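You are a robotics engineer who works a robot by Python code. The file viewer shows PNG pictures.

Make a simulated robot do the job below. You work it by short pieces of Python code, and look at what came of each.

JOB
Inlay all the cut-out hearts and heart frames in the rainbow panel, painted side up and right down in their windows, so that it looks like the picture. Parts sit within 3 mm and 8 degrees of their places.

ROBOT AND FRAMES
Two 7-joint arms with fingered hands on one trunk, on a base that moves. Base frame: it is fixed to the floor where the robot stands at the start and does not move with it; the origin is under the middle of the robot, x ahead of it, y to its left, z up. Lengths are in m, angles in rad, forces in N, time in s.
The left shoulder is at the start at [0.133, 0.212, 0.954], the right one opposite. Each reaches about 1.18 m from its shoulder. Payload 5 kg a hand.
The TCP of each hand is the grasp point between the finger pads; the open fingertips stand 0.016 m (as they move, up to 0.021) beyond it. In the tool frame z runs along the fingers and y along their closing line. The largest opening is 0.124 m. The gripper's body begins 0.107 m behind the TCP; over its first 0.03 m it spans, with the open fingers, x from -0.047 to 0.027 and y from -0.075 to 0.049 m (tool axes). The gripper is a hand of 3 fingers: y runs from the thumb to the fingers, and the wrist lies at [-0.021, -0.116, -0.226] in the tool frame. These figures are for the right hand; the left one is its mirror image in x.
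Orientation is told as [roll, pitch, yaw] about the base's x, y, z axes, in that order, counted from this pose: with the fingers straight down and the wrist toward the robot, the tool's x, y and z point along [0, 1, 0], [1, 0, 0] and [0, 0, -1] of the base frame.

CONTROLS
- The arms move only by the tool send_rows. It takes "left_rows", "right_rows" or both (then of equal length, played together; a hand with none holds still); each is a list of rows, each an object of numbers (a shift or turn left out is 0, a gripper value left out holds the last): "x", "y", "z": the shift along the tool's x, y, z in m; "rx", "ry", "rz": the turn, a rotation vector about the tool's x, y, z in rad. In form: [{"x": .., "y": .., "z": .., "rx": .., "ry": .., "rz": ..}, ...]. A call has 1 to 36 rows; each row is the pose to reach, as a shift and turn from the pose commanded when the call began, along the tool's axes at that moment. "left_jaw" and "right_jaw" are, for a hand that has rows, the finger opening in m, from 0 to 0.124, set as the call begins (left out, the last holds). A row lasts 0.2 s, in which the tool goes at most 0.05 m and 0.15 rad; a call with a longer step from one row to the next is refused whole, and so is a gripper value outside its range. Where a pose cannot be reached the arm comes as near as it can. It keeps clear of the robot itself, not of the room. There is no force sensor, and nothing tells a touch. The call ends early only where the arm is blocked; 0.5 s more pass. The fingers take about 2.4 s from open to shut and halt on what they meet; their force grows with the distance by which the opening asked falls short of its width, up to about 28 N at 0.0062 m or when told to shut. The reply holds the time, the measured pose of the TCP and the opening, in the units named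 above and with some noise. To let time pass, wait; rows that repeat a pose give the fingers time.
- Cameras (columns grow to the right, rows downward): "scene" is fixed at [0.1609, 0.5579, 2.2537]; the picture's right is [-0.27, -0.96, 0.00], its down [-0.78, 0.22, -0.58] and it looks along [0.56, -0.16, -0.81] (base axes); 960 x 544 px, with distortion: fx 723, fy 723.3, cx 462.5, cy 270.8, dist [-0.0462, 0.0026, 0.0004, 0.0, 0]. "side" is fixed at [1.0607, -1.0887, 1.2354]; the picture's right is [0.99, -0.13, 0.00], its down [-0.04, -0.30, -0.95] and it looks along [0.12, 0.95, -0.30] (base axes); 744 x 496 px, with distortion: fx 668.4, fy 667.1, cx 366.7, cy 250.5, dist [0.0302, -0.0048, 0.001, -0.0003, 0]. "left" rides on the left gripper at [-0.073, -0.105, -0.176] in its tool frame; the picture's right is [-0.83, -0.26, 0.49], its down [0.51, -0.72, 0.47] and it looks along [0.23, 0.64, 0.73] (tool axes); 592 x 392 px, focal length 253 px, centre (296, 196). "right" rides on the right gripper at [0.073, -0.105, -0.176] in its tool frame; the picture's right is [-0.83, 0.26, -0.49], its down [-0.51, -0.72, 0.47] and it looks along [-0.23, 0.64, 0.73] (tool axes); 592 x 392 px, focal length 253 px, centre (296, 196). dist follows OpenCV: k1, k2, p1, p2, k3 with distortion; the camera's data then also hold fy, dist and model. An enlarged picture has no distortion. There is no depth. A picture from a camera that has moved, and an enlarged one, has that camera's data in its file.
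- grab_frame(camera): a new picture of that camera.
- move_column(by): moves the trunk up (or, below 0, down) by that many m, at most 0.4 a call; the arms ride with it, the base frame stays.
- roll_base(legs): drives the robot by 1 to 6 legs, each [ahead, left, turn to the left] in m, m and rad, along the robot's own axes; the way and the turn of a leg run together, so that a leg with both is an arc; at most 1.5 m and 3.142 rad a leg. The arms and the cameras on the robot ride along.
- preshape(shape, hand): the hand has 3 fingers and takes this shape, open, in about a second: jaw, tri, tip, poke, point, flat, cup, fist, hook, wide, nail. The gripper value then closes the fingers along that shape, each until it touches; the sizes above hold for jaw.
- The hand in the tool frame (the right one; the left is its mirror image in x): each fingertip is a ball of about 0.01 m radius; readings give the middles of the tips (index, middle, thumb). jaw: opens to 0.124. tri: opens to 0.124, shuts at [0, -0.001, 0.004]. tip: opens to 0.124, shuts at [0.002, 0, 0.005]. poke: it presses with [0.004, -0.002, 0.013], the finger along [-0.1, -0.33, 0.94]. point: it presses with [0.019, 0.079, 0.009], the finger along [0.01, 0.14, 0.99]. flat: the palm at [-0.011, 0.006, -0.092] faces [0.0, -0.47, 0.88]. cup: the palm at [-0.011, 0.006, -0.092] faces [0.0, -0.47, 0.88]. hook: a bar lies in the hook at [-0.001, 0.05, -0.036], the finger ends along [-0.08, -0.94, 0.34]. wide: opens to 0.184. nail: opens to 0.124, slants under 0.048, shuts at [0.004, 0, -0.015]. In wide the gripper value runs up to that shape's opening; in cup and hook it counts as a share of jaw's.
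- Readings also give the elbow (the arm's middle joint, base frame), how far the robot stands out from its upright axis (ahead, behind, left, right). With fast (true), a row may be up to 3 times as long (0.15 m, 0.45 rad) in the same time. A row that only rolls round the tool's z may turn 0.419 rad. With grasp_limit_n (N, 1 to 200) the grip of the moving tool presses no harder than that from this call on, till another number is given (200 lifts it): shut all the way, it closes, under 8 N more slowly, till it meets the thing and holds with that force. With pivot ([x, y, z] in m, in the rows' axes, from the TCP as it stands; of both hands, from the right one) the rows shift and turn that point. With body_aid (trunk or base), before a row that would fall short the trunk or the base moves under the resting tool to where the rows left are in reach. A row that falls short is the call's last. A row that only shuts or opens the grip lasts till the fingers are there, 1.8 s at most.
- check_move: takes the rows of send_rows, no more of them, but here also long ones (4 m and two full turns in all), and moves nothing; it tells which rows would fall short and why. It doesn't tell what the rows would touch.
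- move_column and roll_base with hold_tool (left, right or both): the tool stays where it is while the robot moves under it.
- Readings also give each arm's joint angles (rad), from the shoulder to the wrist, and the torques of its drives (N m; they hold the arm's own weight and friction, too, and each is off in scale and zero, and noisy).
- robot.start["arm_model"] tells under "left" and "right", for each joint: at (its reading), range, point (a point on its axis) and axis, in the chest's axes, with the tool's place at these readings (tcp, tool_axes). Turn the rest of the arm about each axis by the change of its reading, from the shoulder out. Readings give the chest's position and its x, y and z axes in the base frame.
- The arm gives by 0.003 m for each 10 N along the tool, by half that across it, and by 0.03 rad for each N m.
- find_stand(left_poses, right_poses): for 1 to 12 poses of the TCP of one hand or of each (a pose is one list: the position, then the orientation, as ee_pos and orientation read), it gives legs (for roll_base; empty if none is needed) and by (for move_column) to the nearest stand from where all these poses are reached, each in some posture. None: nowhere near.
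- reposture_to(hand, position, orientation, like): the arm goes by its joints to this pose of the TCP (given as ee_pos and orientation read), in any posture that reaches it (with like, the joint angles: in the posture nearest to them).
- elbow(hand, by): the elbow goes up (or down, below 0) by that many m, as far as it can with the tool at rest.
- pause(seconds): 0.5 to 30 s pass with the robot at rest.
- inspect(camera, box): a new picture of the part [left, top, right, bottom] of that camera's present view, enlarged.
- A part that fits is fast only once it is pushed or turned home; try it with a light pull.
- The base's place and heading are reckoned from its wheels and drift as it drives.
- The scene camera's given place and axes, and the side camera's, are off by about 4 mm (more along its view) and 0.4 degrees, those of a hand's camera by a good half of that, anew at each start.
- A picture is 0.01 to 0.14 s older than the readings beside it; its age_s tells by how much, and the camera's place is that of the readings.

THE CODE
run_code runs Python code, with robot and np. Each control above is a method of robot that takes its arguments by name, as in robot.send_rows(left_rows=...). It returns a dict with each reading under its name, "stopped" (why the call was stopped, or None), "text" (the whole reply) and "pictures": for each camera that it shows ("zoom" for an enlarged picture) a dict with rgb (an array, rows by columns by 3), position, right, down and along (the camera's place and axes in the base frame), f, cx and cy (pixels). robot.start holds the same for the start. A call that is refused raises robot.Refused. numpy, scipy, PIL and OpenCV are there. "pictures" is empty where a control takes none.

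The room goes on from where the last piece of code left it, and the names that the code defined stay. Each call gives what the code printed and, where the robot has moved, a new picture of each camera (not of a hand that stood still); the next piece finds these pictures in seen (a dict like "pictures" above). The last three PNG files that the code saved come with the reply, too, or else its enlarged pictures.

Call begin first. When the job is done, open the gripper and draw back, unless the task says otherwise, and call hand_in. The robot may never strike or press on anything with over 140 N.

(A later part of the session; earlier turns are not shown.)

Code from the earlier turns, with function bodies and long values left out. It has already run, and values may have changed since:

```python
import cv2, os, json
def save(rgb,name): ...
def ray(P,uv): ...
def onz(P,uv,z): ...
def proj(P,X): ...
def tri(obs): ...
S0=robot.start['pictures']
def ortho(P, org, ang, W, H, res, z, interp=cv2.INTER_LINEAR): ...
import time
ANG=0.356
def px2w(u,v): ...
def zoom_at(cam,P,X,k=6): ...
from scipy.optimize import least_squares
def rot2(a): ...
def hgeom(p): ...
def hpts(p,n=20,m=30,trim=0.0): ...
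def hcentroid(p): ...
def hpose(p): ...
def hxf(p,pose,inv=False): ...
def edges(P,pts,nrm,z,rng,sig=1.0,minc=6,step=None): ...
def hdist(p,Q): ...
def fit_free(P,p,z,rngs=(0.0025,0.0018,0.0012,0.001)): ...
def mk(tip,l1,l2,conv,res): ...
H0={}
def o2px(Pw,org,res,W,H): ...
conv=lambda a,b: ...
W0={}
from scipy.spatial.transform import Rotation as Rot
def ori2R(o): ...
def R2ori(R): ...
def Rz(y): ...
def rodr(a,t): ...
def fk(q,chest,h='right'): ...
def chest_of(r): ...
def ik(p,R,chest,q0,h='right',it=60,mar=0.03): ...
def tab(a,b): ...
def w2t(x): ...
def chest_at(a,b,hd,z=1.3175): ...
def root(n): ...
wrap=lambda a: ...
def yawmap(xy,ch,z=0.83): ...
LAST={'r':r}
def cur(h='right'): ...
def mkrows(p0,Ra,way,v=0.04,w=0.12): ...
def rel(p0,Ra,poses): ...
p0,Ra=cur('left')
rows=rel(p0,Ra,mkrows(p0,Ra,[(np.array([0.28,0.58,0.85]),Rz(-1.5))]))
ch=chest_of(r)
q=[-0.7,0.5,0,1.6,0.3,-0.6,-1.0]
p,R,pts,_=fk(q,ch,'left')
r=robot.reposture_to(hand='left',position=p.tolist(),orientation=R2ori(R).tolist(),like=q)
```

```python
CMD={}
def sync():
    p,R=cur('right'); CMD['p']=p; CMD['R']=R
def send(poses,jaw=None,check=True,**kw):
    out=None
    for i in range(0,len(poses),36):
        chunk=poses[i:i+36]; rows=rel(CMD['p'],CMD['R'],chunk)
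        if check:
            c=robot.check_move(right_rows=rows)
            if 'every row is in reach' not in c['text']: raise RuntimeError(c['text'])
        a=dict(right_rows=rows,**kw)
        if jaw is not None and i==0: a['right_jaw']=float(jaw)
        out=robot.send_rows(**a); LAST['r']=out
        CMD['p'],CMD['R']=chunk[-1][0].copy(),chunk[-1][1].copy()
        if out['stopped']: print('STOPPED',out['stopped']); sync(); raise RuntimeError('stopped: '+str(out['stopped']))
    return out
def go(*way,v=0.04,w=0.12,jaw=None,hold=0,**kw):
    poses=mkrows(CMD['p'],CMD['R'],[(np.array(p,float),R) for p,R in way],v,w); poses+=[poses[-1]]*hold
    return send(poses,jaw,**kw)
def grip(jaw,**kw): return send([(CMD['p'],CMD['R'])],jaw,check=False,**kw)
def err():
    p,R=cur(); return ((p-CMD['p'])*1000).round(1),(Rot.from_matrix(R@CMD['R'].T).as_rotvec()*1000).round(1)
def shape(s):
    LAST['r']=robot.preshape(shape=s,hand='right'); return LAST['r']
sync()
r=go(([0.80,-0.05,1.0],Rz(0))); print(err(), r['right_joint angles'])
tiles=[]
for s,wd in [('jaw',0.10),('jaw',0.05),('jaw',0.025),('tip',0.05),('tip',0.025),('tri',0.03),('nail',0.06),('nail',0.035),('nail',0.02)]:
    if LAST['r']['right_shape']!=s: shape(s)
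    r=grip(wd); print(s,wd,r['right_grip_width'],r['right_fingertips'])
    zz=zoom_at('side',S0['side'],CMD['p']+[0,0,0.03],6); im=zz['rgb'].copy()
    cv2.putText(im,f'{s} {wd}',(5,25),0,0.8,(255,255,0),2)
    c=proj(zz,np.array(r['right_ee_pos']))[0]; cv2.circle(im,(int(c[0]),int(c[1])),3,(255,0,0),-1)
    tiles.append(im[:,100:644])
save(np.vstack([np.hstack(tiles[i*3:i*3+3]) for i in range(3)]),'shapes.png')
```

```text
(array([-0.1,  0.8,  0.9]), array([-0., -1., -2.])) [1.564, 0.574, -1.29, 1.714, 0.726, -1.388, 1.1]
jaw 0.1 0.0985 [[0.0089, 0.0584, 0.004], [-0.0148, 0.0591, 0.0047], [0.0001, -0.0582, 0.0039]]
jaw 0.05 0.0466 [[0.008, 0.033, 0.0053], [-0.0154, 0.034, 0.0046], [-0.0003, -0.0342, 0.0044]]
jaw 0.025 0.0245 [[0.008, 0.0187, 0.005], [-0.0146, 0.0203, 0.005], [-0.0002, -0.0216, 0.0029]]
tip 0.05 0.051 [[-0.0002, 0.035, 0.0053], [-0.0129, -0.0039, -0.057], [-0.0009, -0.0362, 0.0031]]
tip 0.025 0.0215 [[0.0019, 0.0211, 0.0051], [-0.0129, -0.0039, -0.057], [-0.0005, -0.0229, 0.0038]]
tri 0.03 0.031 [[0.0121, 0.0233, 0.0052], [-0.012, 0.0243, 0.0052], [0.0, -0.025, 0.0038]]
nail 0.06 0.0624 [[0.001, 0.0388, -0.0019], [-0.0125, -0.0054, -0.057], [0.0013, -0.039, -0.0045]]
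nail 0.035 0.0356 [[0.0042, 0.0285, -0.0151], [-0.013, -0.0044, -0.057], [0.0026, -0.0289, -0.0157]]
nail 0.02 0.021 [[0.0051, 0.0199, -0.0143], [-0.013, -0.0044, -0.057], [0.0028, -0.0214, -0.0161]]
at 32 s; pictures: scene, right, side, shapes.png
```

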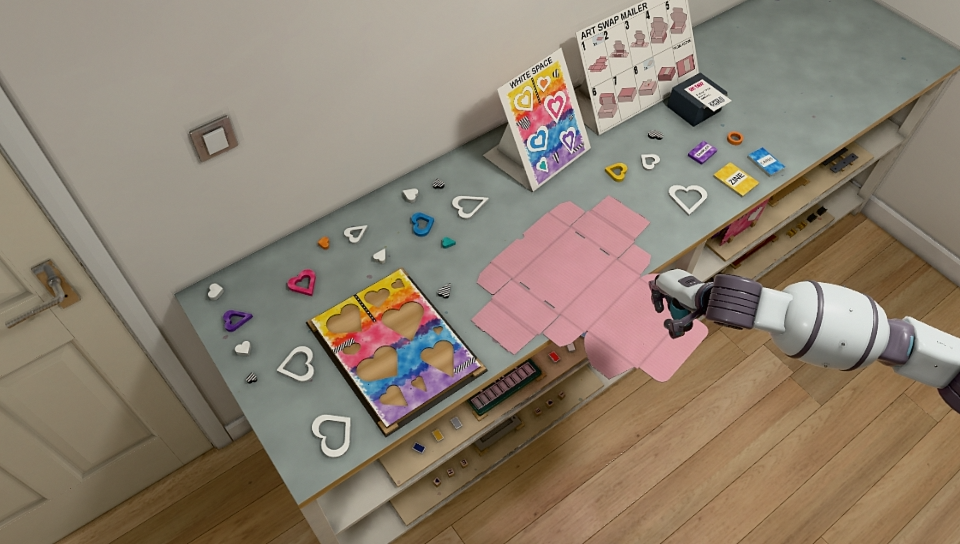

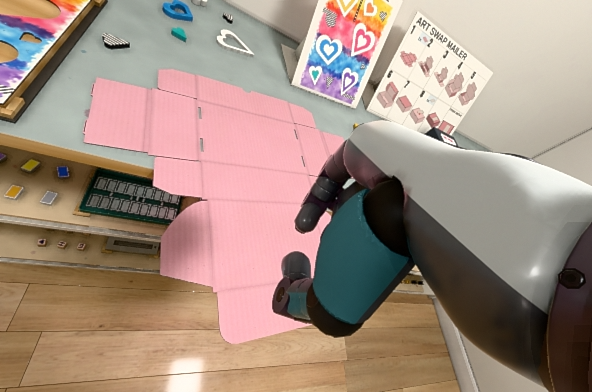

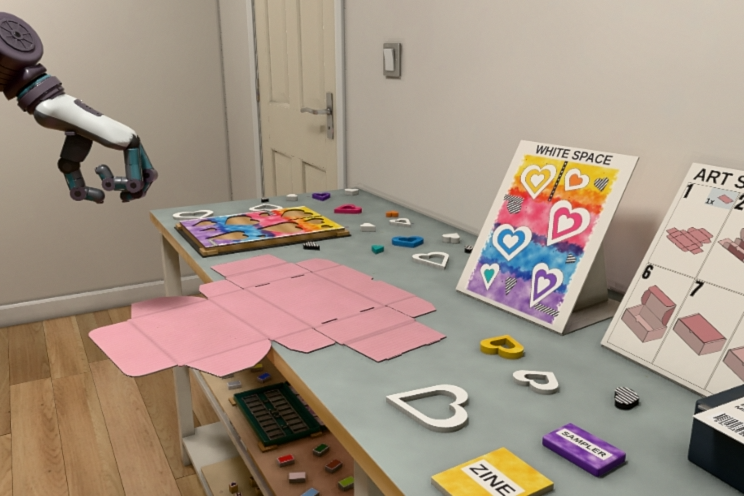

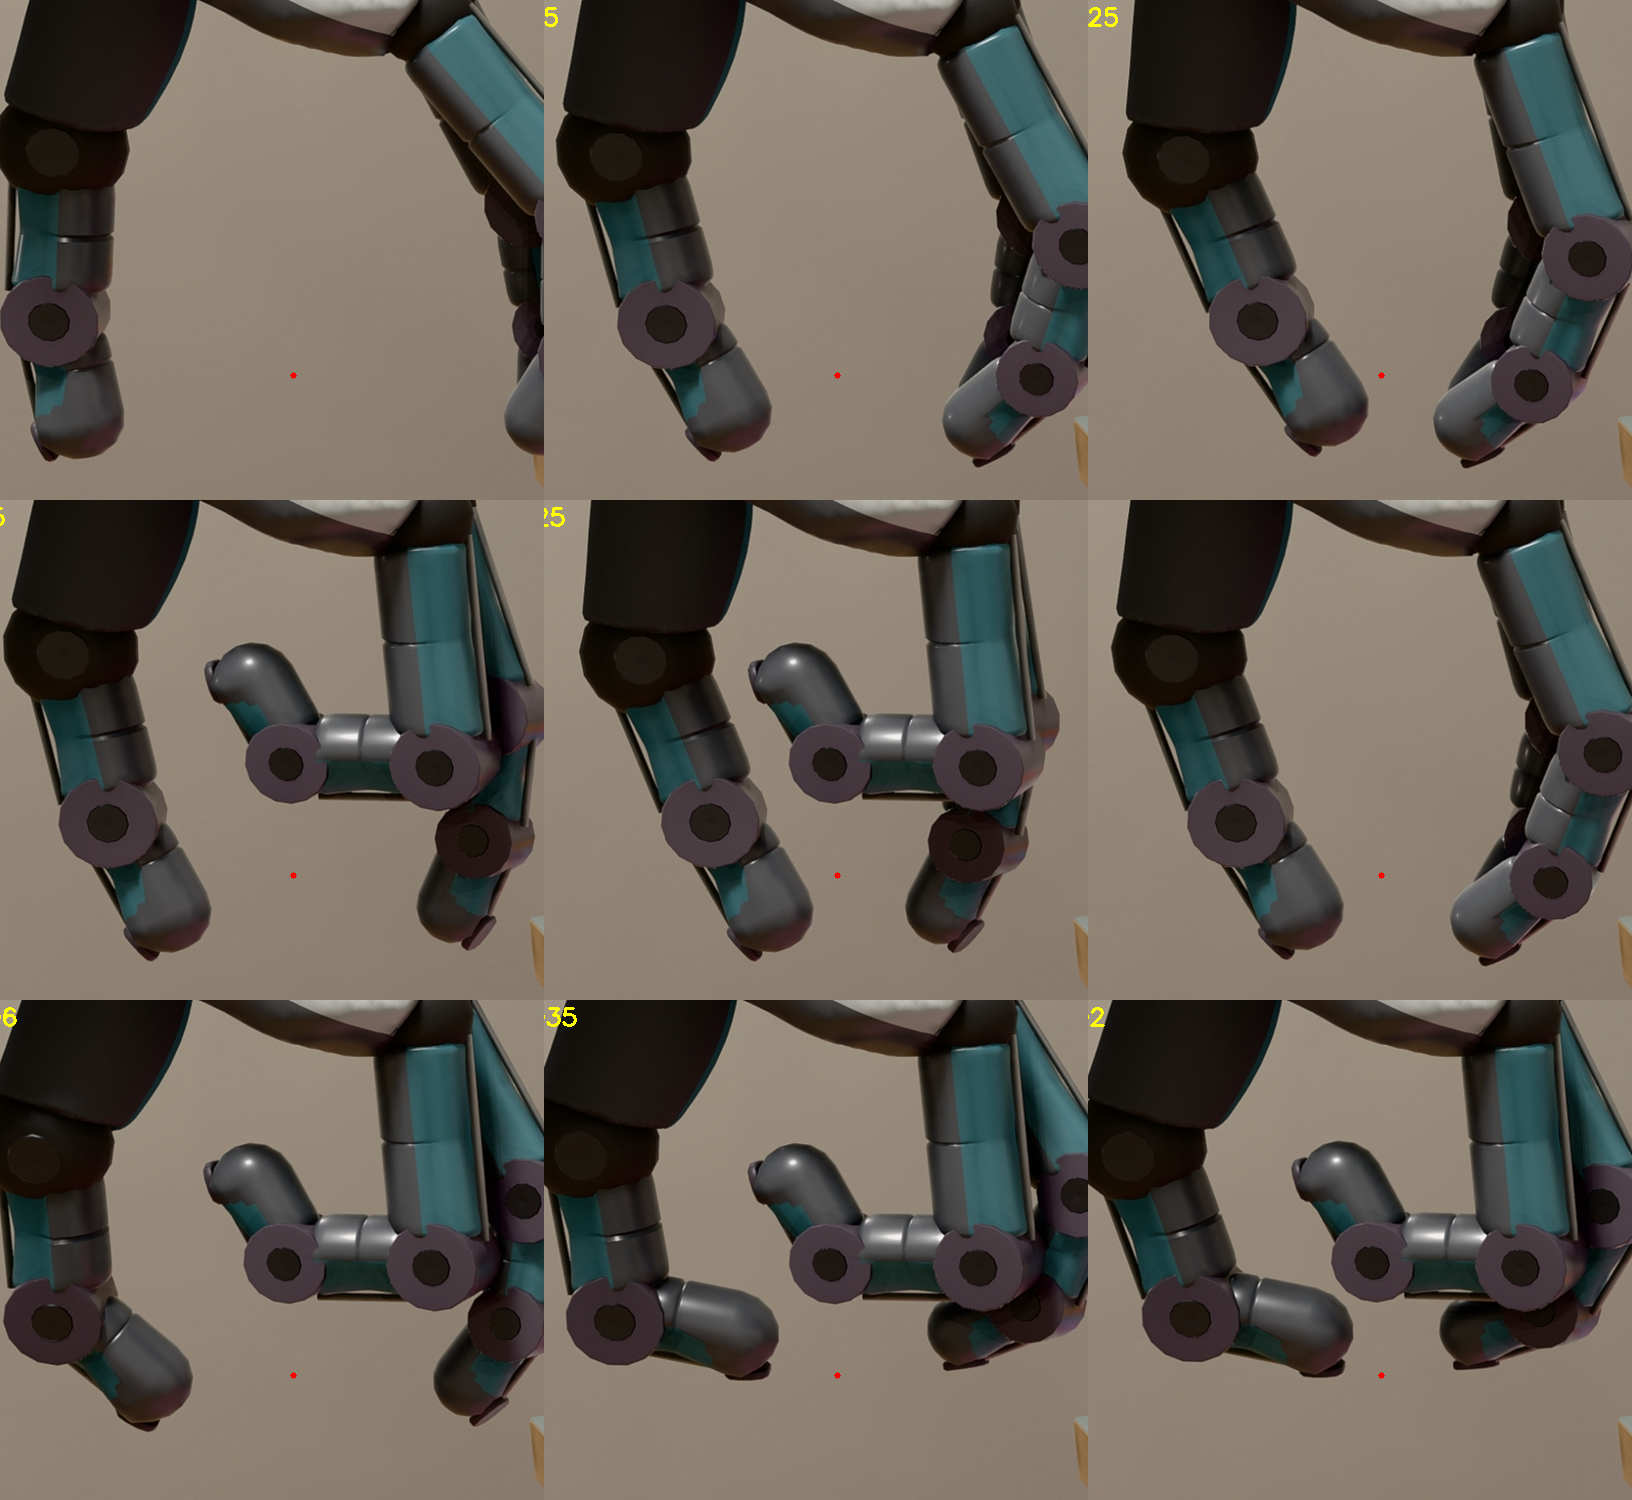

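```python
shape('jaw'); grip(0.12)
r=go(([0.60,-0.12,1.05],Rz(0)))
def base(): return np.array(LAST['r']['robot x, y, heading'])
def drive_to(a,b,hd):
    x=base(); d=rot2(x[2]).T@(tab(a,b)-x[:2]); legs=[]
    legs.append([float(d[0]),float(d[1]),0.0])
    if abs(hd-x[2])>0.01: legs.append([0.0,0.0,float(hd-x[2])])
    LAST['r']=robot.roll_base(legs=legs); sync(); return LAST['r']
LAST['r']=robot.roll_base(legs=[[0,0,ANG-base()[2]]]); sync()
r=drive_to(-0.42,0.43,ANG); print(r['text']); print(w2t(base()))
```

```text
time_s: 44.7
left_ee_pos: [0.1509, 0.6331, 0.4338]
left_orientation: [0.007, 0.749, -0.823]
left_grip_width: 0.1237
left_shape: jaw
left_fingertips: [[-0.0092, 0.0717, 0.0038], [0.0155, 0.0718, 0.005], [-0.0003, -0.0721, 0.0021]]
left_joint angles: [-0.7, 0.48, 0.021, 1.602, 0.312, -0.609, -1.037]
left_joint torques: [-20.81, 10.61, 4.58, 4.89, 0.19, -0.42, -0.31]
left_elbow: [0.0198, 0.5055, 1.0666]
right_ee_pos: [1.0558, 0.2919, 1.0489]
right_orientation: [0.001, 0.002, 0.346]
right_grip_width: 0.1153
right_shape: jaw
right_fingertips: [[0.0074, 0.0687, 0.0047], [-0.0163, 0.0696, 0.0054], [0.0006, -0.0711, 0.0014]]
right_joint angles: [1.532, 0.883, -1.237, 2.3, 0.784, -1.59, 1.297]
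right_joint torques: [45.12, 2.77, 20.12, 2.08, -0.68, 0.43, -0.09]
right_elbow: [0.9756, -0.2025, 1.1996]
trunk travel left (down, up): [-0.499, 0.064]
robot x, y, heading: [0.4504, 0.2045, 0.336]
stands out: [0.697, 0.393, 0.575, 0.646]
chest position: [0.4789, 0.2116, 1.3183]
chest axes: [[0.886, 0.3191, -0.3365], [-0.3388, 0.9409, 0.0], [0.3166, 0.114, 0.9417]]
[-0.419   0.4287]
at 45 s; pictures: scene, right, left, side
```

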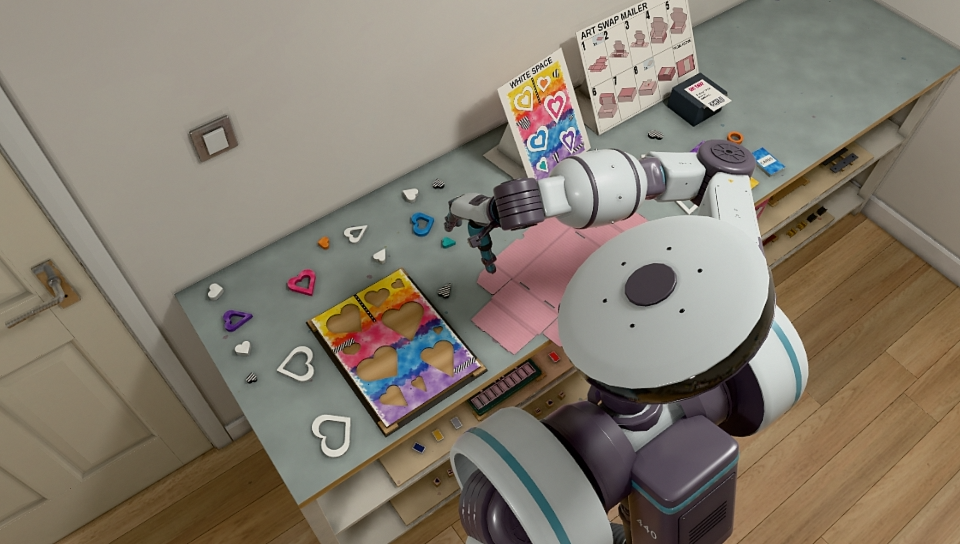

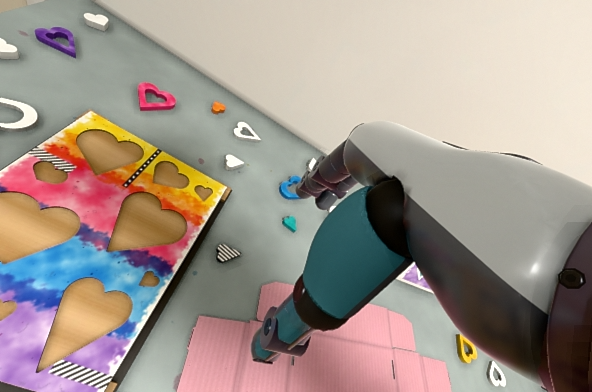

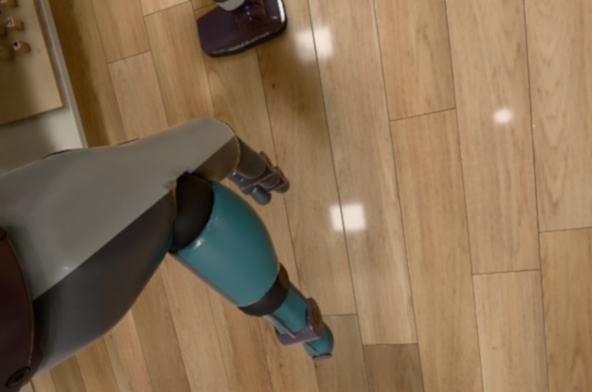

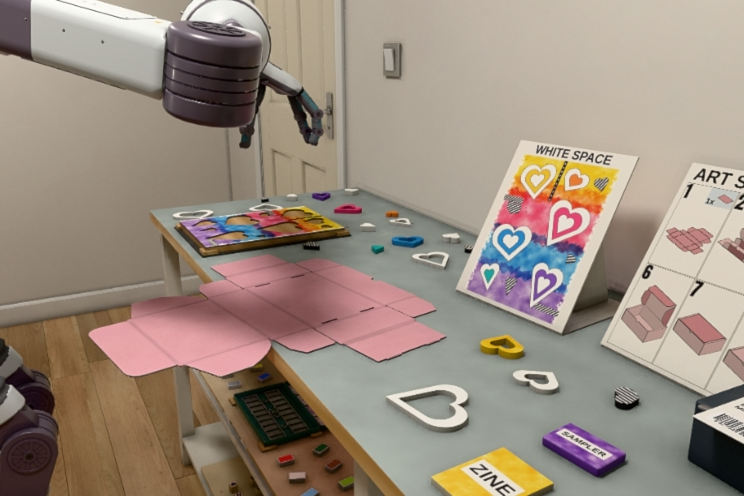

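```python
def mosaic(cam='right',k=3,tiles=None):
    W,H,f,cx,cy=592,392,253.,296.,196.
    big=np.zeros((H*k,W*k,3),np.uint8); ps=[];Rs=[];have=np.zeros((H*k,W*k),bool)
    for j in range(k):
        for i in range(k):
            if tiles is not None and (i,j) not in tiles: continue
            l,t=int(np.floor(i*W/k))-2,int(np.floor(j*H/k))-2; rr,b=int(np.ceil((i+1)*W/k))+2,int(np.ceil((j+1)*H/k))+2
            z=robot.inspect(camera=cam,box=[max(l,0),max(t,0),min(rr,W),min(b,H)])['pictures']['zoom']
            u,v=np.meshgrid(np.arange(i*W,(i+1)*W),np.arange(j*H,(j+1)*H))
            mx=((u-cx*k)/(f*k)*z['f']+z['cx']).astype(np.float32);my=((v-cy*k)/(f*k)*z['f']+z['cy']).astype(np.float32)
            big[j*H:(j+1)*H,i*W:(i+1)*W]=cv2.remap(z['rgb'],mx,my,cv2.INTER_CUBIC,borderMode=cv2.BORDER_REPLICATE);have[j*H:(j+1)*H,i*W:(i+1)*W]=True
            ps.append(z['position']);Rs.append(np.c_[z['right'],z['down'],z['along']])
    R=Rot.from_matrix(np.array(Rs)).mean().as_matrix()
    return dict(rgb=big,position=np.mean(ps,0),right=R[:,0],down=R[:,1],along=R[:,2],f=f*k,cx=cx*k,cy=cy*k,have=have,ps=np.array(ps),Rs=np.array(Rs),k=k,tips=np.array(LAST['r']['right_fingertips']),cmd=(CMD['p'].copy(),CMD['R'].copy()),meas=cur())
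r=go((np.r_[tab(0.2,0.40),0.93],Rz(ANG+0.6))); print(err(),r['right_joint angles'],r['right_elbow'])
t0=time.time();M=mosaic();print(time.time()-t0)
print(M['ps'],(Rot.from_matrix(M['Rs']@M['Rs'][0].T).as_rotvec()*1000))
def draw(P,items,scale=1.0,crop=None):
    im=P['rgb'].copy()
    for p,z,col in items:
        pts=hpts(p)[0];cv2.polylines(im,[(proj(P,np.c_[pts,np.broadcast_to(z,len(pts))])*16).astype(np.int32)],True,col,1,cv2.LINE_AA,4)
    if crop is not None: im=im[max(crop[1],0):crop[3],max(crop[0],0):crop[2]]
    return cv2.resize(im,None,fx=scale,fy=scale,interpolation=cv2.INTER_AREA) if scale!=1 else im
save(draw(M,[(p,0.815,(0,255,0)) for p in W0.values()]+[(H0[n][0],0.805,(0,255,0)) for n in ['Fa','Fb','pink','st1','wh2']]),'m.png')
for i in range(4):
    r=robot.pause(seconds=0.5); print(r['right_ee_pos'],r['right_orientation'])
```

```text
(array([-1.5,  0.1,  2.1]), array([-3.1, -2.7,  1. ])) [1.45, 0.641, -1.393, 2.053, 0.737, -1.183, 0.829] [0.9994, -0.0996, 1.1413]
3.1959784030914307
[[0.9014 0.4053 1.1063]
 [0.9014 0.4053 1.1063]
 [0.9014 0.4053 1.1063]
 [0.9014 0.4053 1.1063]
 [0.9014 0.4053 1.1063]
 [0.9014 0.4053 1.1063]
 [0.9014 0.4053 1.1063]
 [0.9014 0.4053 1.1063]
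 [0.9014 0.4053 1.1063]] [[-0.  0.  0.]
 [-0.  0.  0.]
 [-0.  0.  0.]
 [-0.  0.  0.]
 [-0.  0.  0.]
 [-0.  0.  0.]
 [-0.  0.  0.]
 [-0.  0.  0.]
 [-0.  0.  0.]]
[1.0191, 0.4457, 0.9306] [-0.002, -0.002, 0.959]
[1.0192, 0.4455, 0.9306] [-0.002, -0.002, 0.959]
[1.0192, 0.4455, 0.9306] [-0.002, -0.002, 0.959]
[1.0192, 0.4455, 0.9306] [-0.002, -0.002, 0.959]
at 48 s; pictures: scene, right, side, m.png
```

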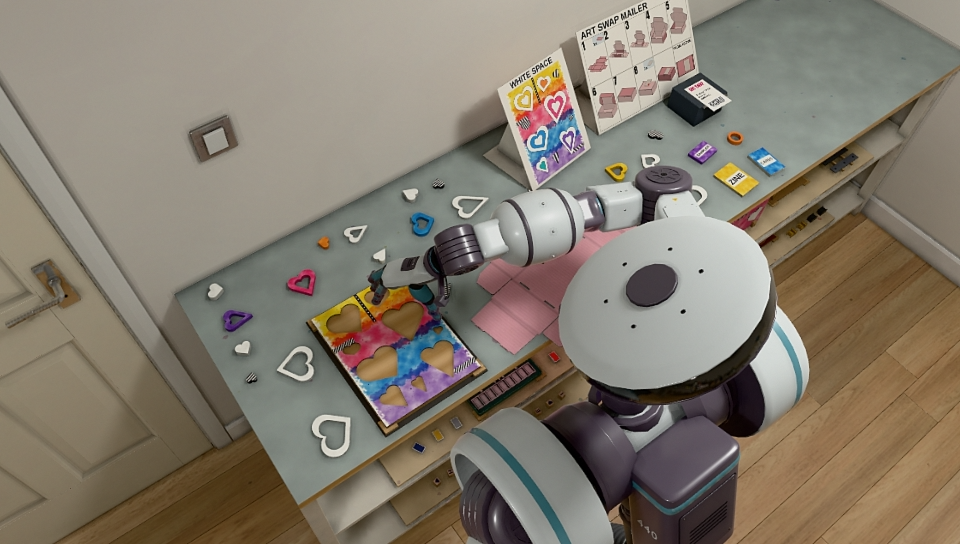

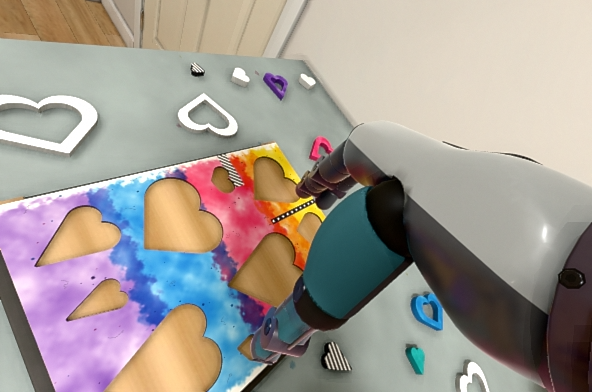

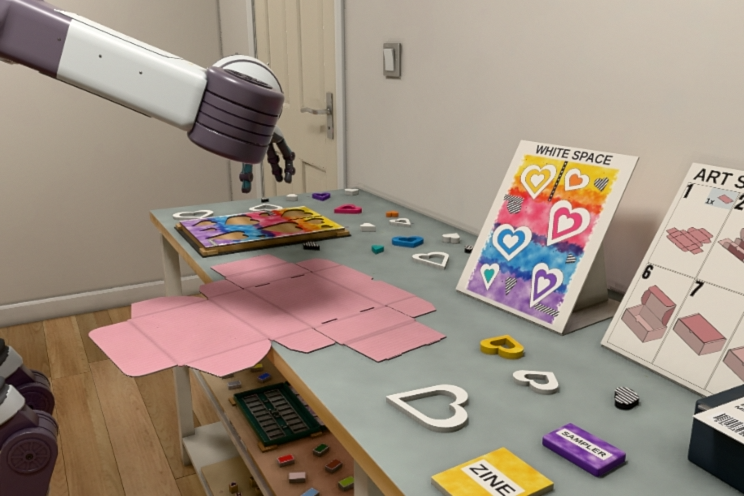

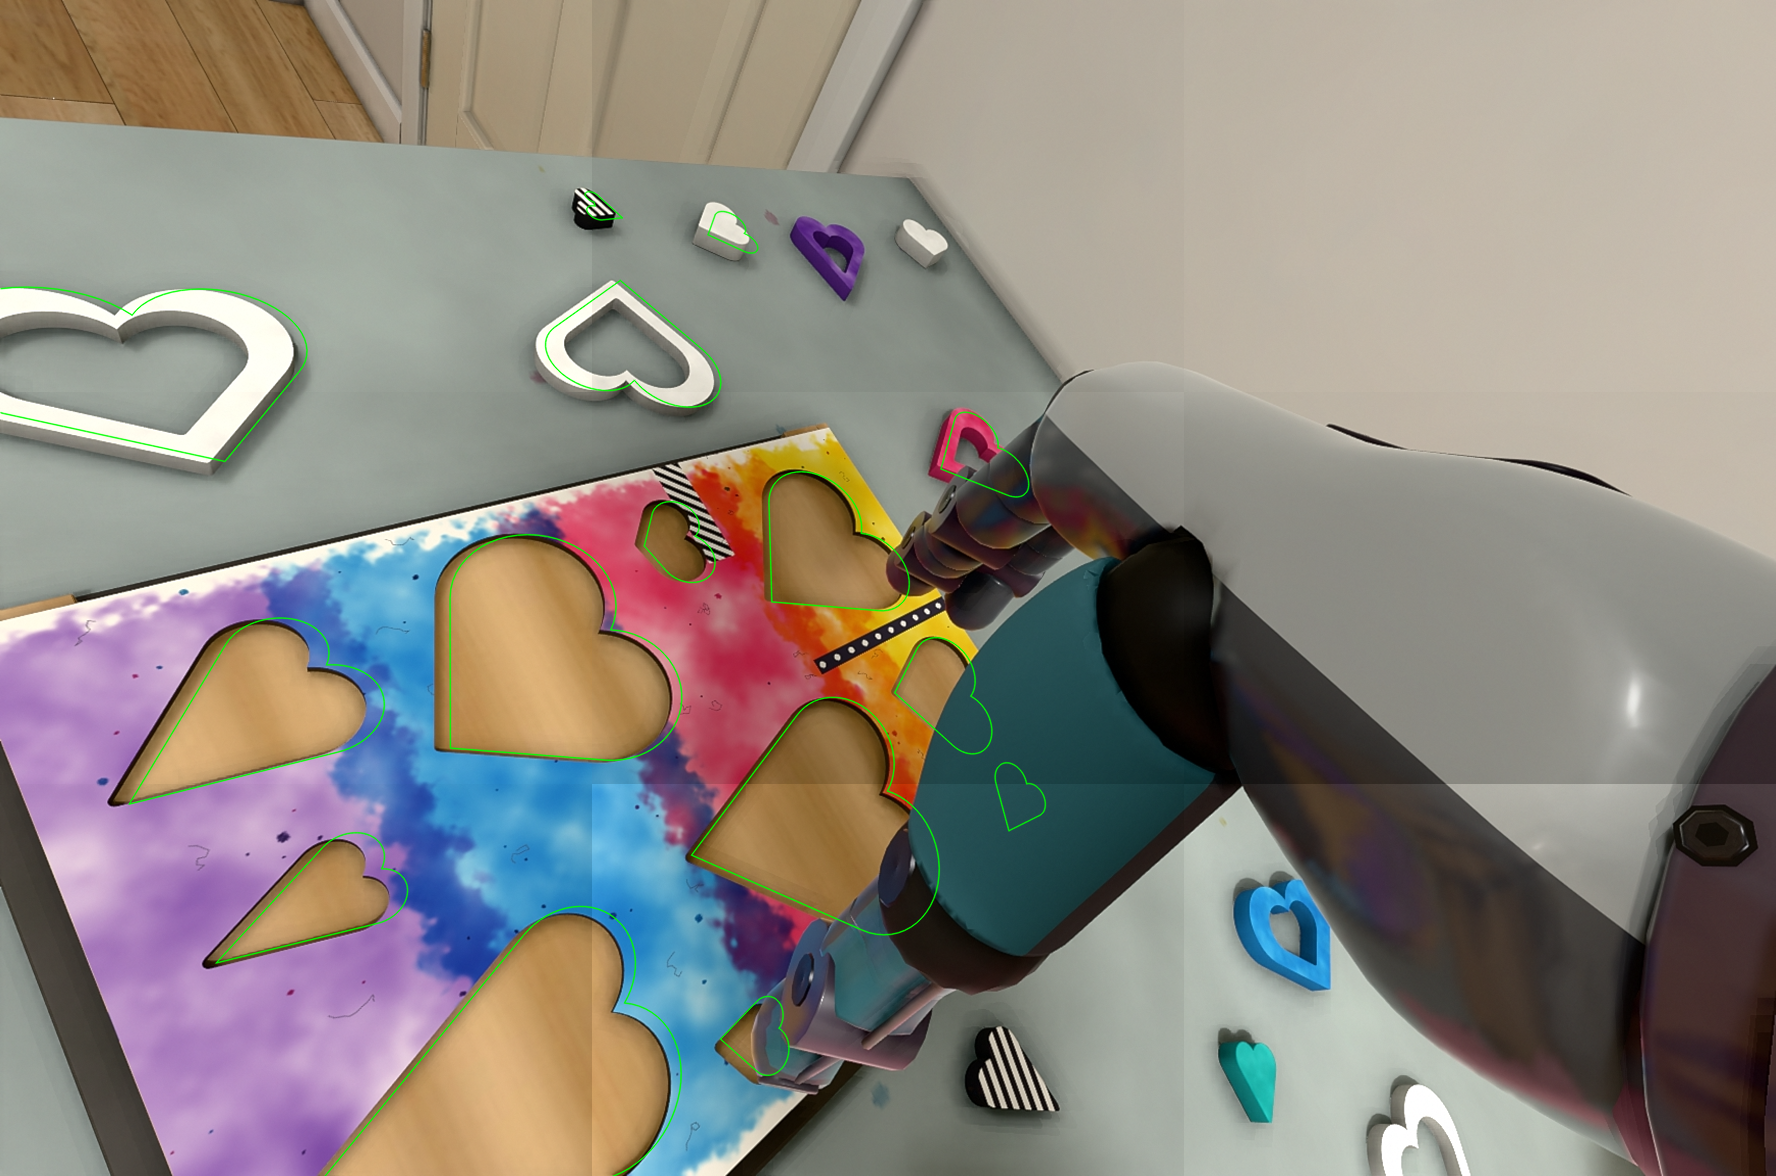

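```python
def settle(t=0.6):
    LAST['r']=robot.pause(seconds=t); return LAST['r']
VIEWS=[]
settle(); VIEWS.append(mosaic())
def tilt(y,rx=0,ry=0): return Rz(y+ANG)@Rot.from_rotvec([rx,ry,0]).as_matrix()
for (a,b,z,R) in [(0.27,0.42,0.90,tilt(1.2)),(0.30,0.36,0.93,tilt(1.5,0.4,0)),(0.20,0.45,0.93,tilt(0.0,0.35,0.0)),(0.22,0.46,0.90,tilt(-0.6)),(0.25,0.45,0.95,tilt(0.2,0.2,0.4)),(0.25,0.42,0.95,tilt(0.6,0.2,-0.35)),(0.40,0.55,0.95,tilt(0.4,0.3,0))]:
    try: r=go((np.r_[tab(a,b),z],R))
    except RuntimeError as e: print(str(e)[:300]); continue
    e0=err(); r=settle(); e1=err(); r=settle(); print(e0,e1,err(),np.round(r['right_joint angles'],2),r['right_elbow'],r['chest position'])
    VIEWS.append(mosaic())
save(np.vstack([np.hstack([cv2.resize(VIEWS[min(j*3+i,len(VIEWS)-1)]['rgb'],(592,392),interpolation=cv2.INTER_AREA) for i in range(3)]) for j in range(3)]),'m.png')
```

```text
(array([ 1. , -0.8, -0.2]), array([-3., -4.,  5.])) (array([ 0.7, -0.9,  0. ]), array([-2.1, -4. ,  1. ])) (array([ 0.7, -0.9, -0.1]), array([-2.1, -4. , -1. ])) [ 1.55  0.64 -1.47  1.71  1.37 -0.86 -0.18] [1.0116, -0.091, 1.1691] [0.478, 0.2116, 1.3188]
(array([-0.8,  0.1,  1.8]), array([ 1. , -3.5, -1.4])) (array([-0.8, -0.1,  1.6]), array([ 2.7, -2.1, -3.8])) (array([-0.8, -0.1,  1.5]), array([ 2.7, -2.1, -3.8])) [ 1.73  0.3  -1.57  1.4   1.5  -1.26 -0.42] [1.0357, 0.0747, 1.2266] [0.4782, 0.2113, 1.3183]
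(array([ 0.1, -0.3,  1.8]), array([ 6.3, -0.9, -5. ])) (array([ 0.4, -0. ,  1.5]), array([ 2.8, -2.2, -1.7])) (array([0.5, 0.1, 1.5]), array([ 2.8, -2.2, -1.7])) [ 1.68  0.6  -1.58  1.93  1.05 -1.44  1.35] [1.0287, -0.0734, 1.2172] [0.4775, 0.2123, 1.3194]
(array([-0.6, -0.3,  0.7]), array([ 1. , -0.2, -1. ])) (array([-0.5, -0.3,  1. ]), array([-1. ,  0.2, -0. ])) (array([-0.5, -0.3,  1. ]), array([-1. ,  0.2, -0. ])) [ 1.62  0.5  -1.66  1.97  0.68 -1.78  2.06] [1.0285, -0.0238, 1.1849] [0.4778, 0.2103, 1.3191]
(array([0.7, 0.4, 0.7]), array([ 1. , -3.7, -0.9])) (array([0.6, 0.4, 0.7]), array([ 1.6, -4.5, -2.9])) (array([0.5, 0.3, 0.6]), array([ 1.6, -4.5, -2.9])) [ 1.65  0.77 -1.55  1.89  1.15 -0.92  1.13] [1.0065, -0.1491, 1.2167] [0.4779, 0.2103, 1.3183]
(array([ 0.2, -0.6,  1.9]), array([-0.7, -2.4, -0.3])) (array([ 0.2, -0.6,  1.9]), array([ 2.1, -2. , -0.7])) (array([ 0.2, -0.6,  1.8]), array([ 2.1, -2. , -0.7])) [ 1.86  0.47 -1.78  1.9   0.88 -1.33  0.85] [1.0451, -0.0052, 1.2822] [0.4778, 0.2102, 1.3184]
(array([ 0.3, -1. , -0.6]), array([ 0.7, -0.7, -3. ])) (array([-0.9,  0.1, -0.3]), array([-1.4, -4.1, -4.8])) (array([-0.9,  0.1, -0.2]), array([-1.4, -4.1, -4.8])) [ 1.81  0.58 -1.64  1.4   1.34 -1.11  0.47] [1.0373, -0.0581, 1.2646] [0.4777, 0.2102, 1.3186]
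at 71 s; pictures: scene, right, side, m.png
```

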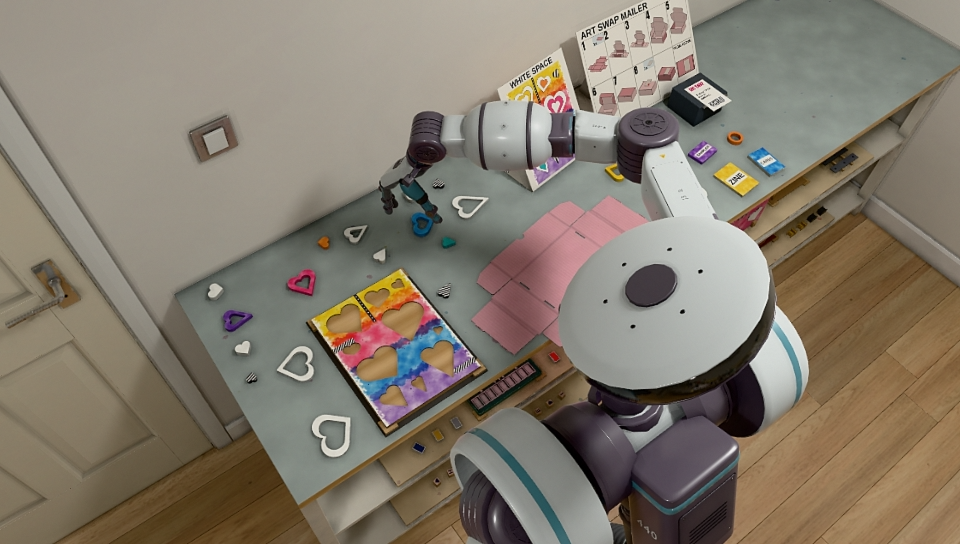

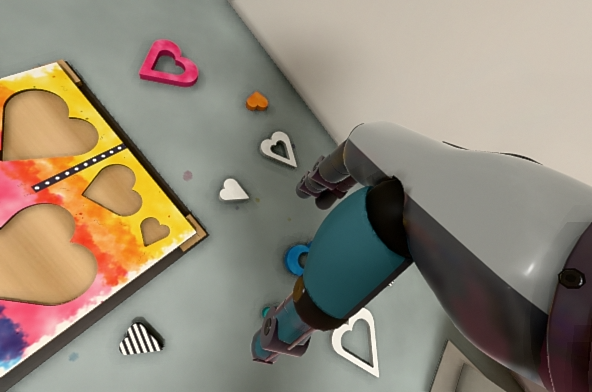

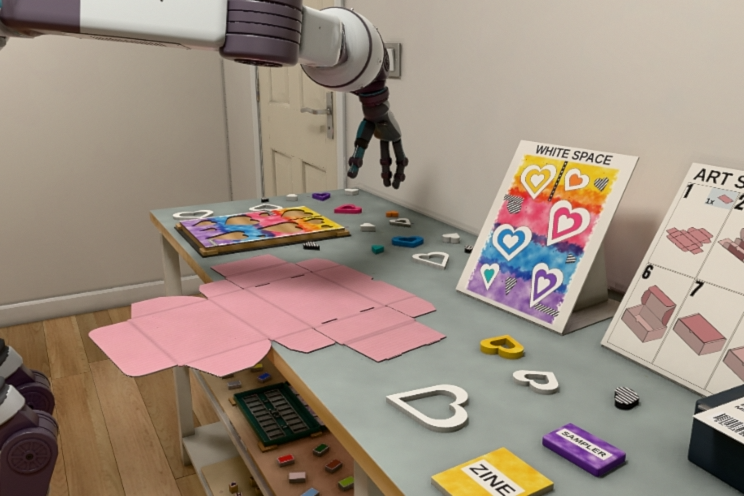

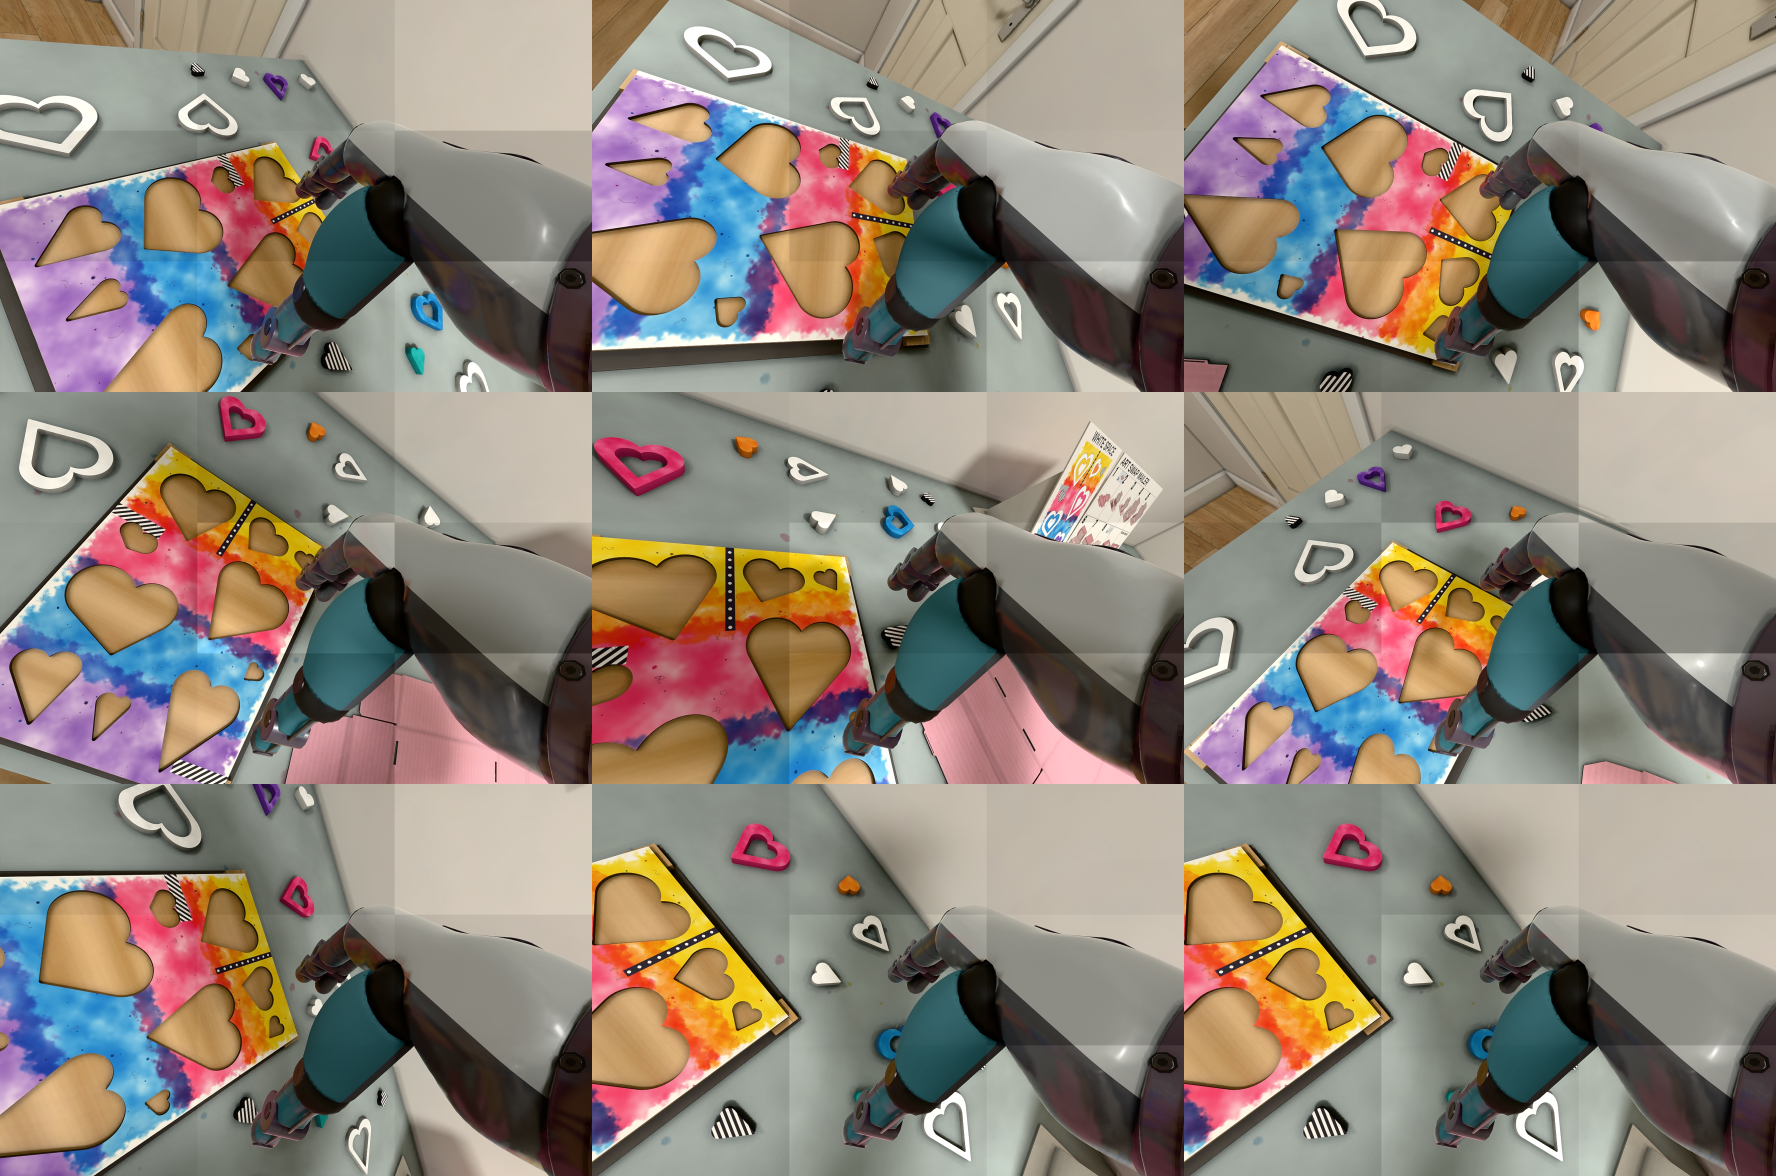

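```python
CAMT=np.array([0.073,-0.105,-0.176])
def Rc(P): return np.c_[P['right'],P['down'],P['along']]
def withpose(P,pos,R):
    Q=dict(P);Q['position']=np.array(pos);Q['right'],Q['down'],Q['along']=R[:,0],R[:,1],R[:,2];return Q
def prep(P):
    if '_f' not in P: P['_f']=cv2.GaussianBlur(P['rgb'].astype(np.float32),(0,0),0.8)
    return P
_p,_R=VIEWS[0]['meas']
CAMR=Rot.from_matrix(np.array([v['meas'][1].T@Rc(v) for v in VIEWS])).mean().as_matrix()
CAMT=np.mean([v['meas'][1].T@(v['position']-v['meas'][0]) for v in VIEWS],0); print(CAMT,CAMR,np.std([v['meas'][1].T@(v['position']-v['meas'][0]) for v in VIEWS],0))
def toolpose(P):
    R=Rc(P)@CAMR.T; return P['position']-R@CAMT,R
def handmask(P):
    k=P['k'];m=np.zeros(P['rgb'].shape[:2],np.uint8)
    poly=np.array([(340,135),(362,116),(400,117),(480,143),(530,146),(592,178),(592,392),(530,392),(466,338),(415,272),(335,338),(305,338),(288,300),(296,258),(322,212),(335,195)])*k
    cv2.fillPoly(m,[poly.astype(np.int32)],1)
    def pj(x):
        d=CAMR.T@(np.array(x)-CAMT);return np.array([296+253*d[0]/d[2],196+253*d[1]/d[2]])*k,253*k/d[2]
    def hull(cs):
        pts=np.vstack([c+r*np.c_[np.cos(np.linspace(0,6.28,16)),np.sin(np.linspace(0,6.28,16))] for c,r in cs]);cv2.fillConvexPoly(m,cv2.convexHull(pts.astype(np.int32)),1)
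    for i,t in enumerate(P['tips']):
        c,s=pj(t)
        if i<2:
            c2,s2=pj(t+np.array([0,0.018,-0.02]));hull([(c,s*0.0125),(c2,s2*0.014),(np.array([362,160])*k,24*k)])
        else:
            c2,s2=pj(t+np.array([0,-0.003-0.016*min(1,(0.075+t[1])/0.05),-0.024]));hull([(c,s*0.014),(c2,s2*0.018),(np.array([330,295])*k,28*k)])
    m=m>0
    m|=~P['have']
    for i in range(1,k): m[:,592*i-2:592*i+2]=True; m[392*i-2:392*i+2]=True
    P['mask']=m;return P
def sample(P,X):
    uv=proj(P,X.reshape(-1,3)).astype(np.float32).reshape(X.shape[:-1]+(2,))
    I=cv2.remap(P['_f'],uv[...,0],uv[...,1],cv2.INTER_LINEAR,borderMode=cv2.BORDER_REPLICATE)
    h,w=P['rgb'].shape[:2]
    ok=(uv[...,0]>2)&(uv[...,0]<w-3)&(uv[...,1]>2)&(uv[...,1]<h-3)&((X-P['position'])@P['along']>0.02)
    if 'mask' in P: ok&=~P['mask'][np.clip(uv[...,1].astype(int),0,h-1),np.clip(uv[...,0].astype(int),0,w-1)]
    return I,ok,uv
def edges3(P,X,N,hole,rng,minc=2.5,pol=True):
    # X (n,3) outline points, N (n,3) outward normals; returns offsets, ok, uv, px per mm
    prep(P);s=np.linspace(-rng,rng,41)
    I,ok,uv=sample(P,X[:,None]+s[None,:,None]*N[:,None]); okk=ok.all(1)
    T=np.cross([0,0,1.],N);tv=proj(P,X+1e-3*T)-proj(P,X);tv/=np.linalg.norm(tv,axis=1,keepdims=True)
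    dv=uv[:,-1]-uv[:,0];ppm=abs(dv[:,0]*tv[:,1]-dv[:,1]*tv[:,0])/(2*rng*1000)
    D=np.gradient(I,axis=1)/np.maximum(ppm*(s[1]-s[0])*1000,1e-6)[:,None,None]
    G=np.linalg.norm(D,axis=2)
    if pol:
        v=P['position']-X;v/=np.linalg.norm(v,axis=1,keepdims=True);fc=(v*N).sum(1)
        sg=np.where((fc<-0.03),1,0) if hole else np.where(fc>0.03,-1,0)
        G=np.where(D.sum(2)*sg[:,None]<0,0,G)
    k=(G*np.exp(-0.5*(s/(rng*0.8))**2))[:,1:-1].argmax(1)+1;i=np.arange(len(X))
    for _ in range(8):
        k=np.clip(k,1,39);k=k+np.where(G[i,k+1]>G[i,k],1,np.where(G[i,k-1]>G[i,k],-1,0))
    okk&=(k>0)&(k<40);g=G[i,k]
    A=G>0.6*g[:,None];idx=np.arange(41)[None]
    lo=np.where(~A&(idx<k[:,None]),idx,-1).max(1);hi=np.where(~A&(idx>k[:,None]),idx,41).min(1)
    ww=np.where((idx>lo[:,None])&(idx<hi[:,None]),G-0.55*g[:,None],0)
    off=(ww*s).sum(1)/np.maximum(ww.sum(1),1e-9);okk&=g>minc
    return off,okk,proj(P,X+off[:,None]*N),ppm,g
def o3(p,z,n=20,m=30):
    a,b=hpts(p,n,m,0.12);return np.c_[a,np.full(len(a),z)],np.c_[b,np.zeros(len(a))]
def coarse(P,X,N,R=0.012,st=0.0006,ths=(0,),c=None):
    prep(P);g=np.arange(-R,R+1e-9,st);dx,dy=np.meshgrid(g,g);d=np.c_[dx.ravel(),dy.ravel(),0*dx.ravel()];best=(-1,)
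    c=X.mean(0) if c is None else c
    for th in ths:
        Rm=Rot.from_euler('z',th).as_matrix();X1=(X-c)@Rm.T+c;N1=N@Rm.T
        Y=X1[None]+d[:,None]
        a,o1,_=sample(P,Y+0.0006*N1);b,o2,_=sample(P,Y-0.0006*N1)
        sc=(np.sqrt(np.linalg.norm(a-b,axis=2))*(o1&o2)).sum(1)/((o1&o2).sum(1)+0.1*len(X))
        if sc.max()>best[0]:best=(sc.max(),d[sc.argmax()],th)
    return best
def pnp(P,outl,rngs=(0.002,0.0012,0.0008),prior=(0.01,0.02)):
    P0=P;c=np.mean([o[0].mean(0) for o in outl],0);x=np.zeros(6)
    mkp=lambda x:withpose(P0,P0['position']+x[:3],Rot.from_rotvec(x[3:]).as_matrix()@Rc(P0))
    for rng in rngs:
        Q=mkp(x);E=[edges3(Q,X,N,h,rng) for X,N,h in outl]
        X=np.vstack([o[0][e[1]] for o,e in zip(outl,E)]);N=np.vstack([o[1][e[1]] for o,e in zip(outl,E)]);uv=np.vstack([e[2][e[1]] for e in E]);ppm=np.concatenate([e[3][e[1]] for e in E])
        def f(x):
            Y=onz(mkp(x),uv,X[:,2]);return np.r_[((Y-X)*N).sum(1)*1000*ppm,0.2*x[:3]/prior[0],0.2*x[3:]/prior[1]]
        x=least_squares(f,x,loss='cauchy',f_scale=0.3,x_scale=0.001).x
    r=f(x)[:-6];return mkp(x),x,np.median(abs(r)),(abs(r)<0.5).sum(),len(r)
WO=[o3(p,0.815)+(True,) for p in W0.values()]
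Xa=np.vstack([o[0] for o in WO])[::3];Na=np.vstack([o[1] for o in WO])[::3]
PV=[]
for v in VIEWS:
    handmask(prep(v));b=coarse(v,Xa,Na,ths=(-0.01,0,0.01,-0.02,0.02));c=Xa.mean(0);Rm=Rot.from_euler('z',-b[2]).as_matrix()
    v1=withpose(v,Rm@(v['position']-b[1]-c)+c,Rm@Rc(v))
    q,x,md,ng,n=pnp(v1,WO);PV.append(q);print(b,(q['position']-v['position'])*1000,Rot.from_matrix(Rc(q)@Rc(v).T).as_rotvec()*1000,md,ng,n)
im=draw(PV[1],[(p,0.815,(0,255,0)) for p in W0.values()]);im[PV[1]['mask']]=im[PV[1]['mask']]//2+np.array([60,0,0],np.uint8);save(im,'m.png')
```

```text
[ 0.0734 -0.1036 -0.1757] [[-0.8299 -0.5076 -0.2315]
 [ 0.2623 -0.7213  0.641 ]
 [-0.4923  0.4712  0.7318]] [0.001  0.0013 0.0007]
(np.float64(7.302546820904702), array([-0.0066,  0.0012, -0.    ]), 0) [ 6.7342 -1.2106 -3.8015] [ 2.837  -1.1388 -1.4948] 0.15839258081699772 676 710
(np.float64(6.942731261884094), array([-0.006 ,  0.0006, -0.    ]), 0) [ 7.1582 -0.4773 -4.8198] [ 1.3584  4.6051 -0.4425] 0.14883990431511995 755 800
(np.float64(6.552813481207268), array([-0.0054, -0.003 , -0.    ]), 0) [ 6.1235  0.6865 -5.4824] [ 5.8024  3.7511 -3.8655] 0.18451852225622198 813 894
(np.float64(6.692059007945226), array([-0.0066,  0.0012, -0.    ]), 0) [ 5.6796 -1.6541 -5.1998] [ 2.8121 -2.3959 -2.4623] 0.17709251899783218 862 910
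(np.float64(6.2165267270723366), array([-0.0042,  0.003 , -0.    ]), 0) [ 4.7326 -2.6188 -5.9753] [ 1.84   -8.8609 -1.0338] 0.14734547109401863 448 494
(np.float64(6.620449165312928), array([-0.0084,  0.0006, -0.    ]), 0) [ 7.8715 -0.6112 -6.071 ] [ 2.9208  0.5907 -3.5842] 0.16722171789481838 726 765
(np.float64(7.222534260155736), array([-0.0054, -0.0018, -0.    ]), 0) [ 5.2394  0.1427 -3.6832] [ 4.4905 -2.3377 -0.9869] 0.1680608471494229 744 801
(np.float64(7.659385808799871), array([-0.0084, -0.0024, -0.    ]), 0.01) [ 9.3742  0.9799 -4.9724] [ 2.7077  5.0774 -0.9238] 0.18783024765864326 324 359
at 71 s; pictures: m.png
```

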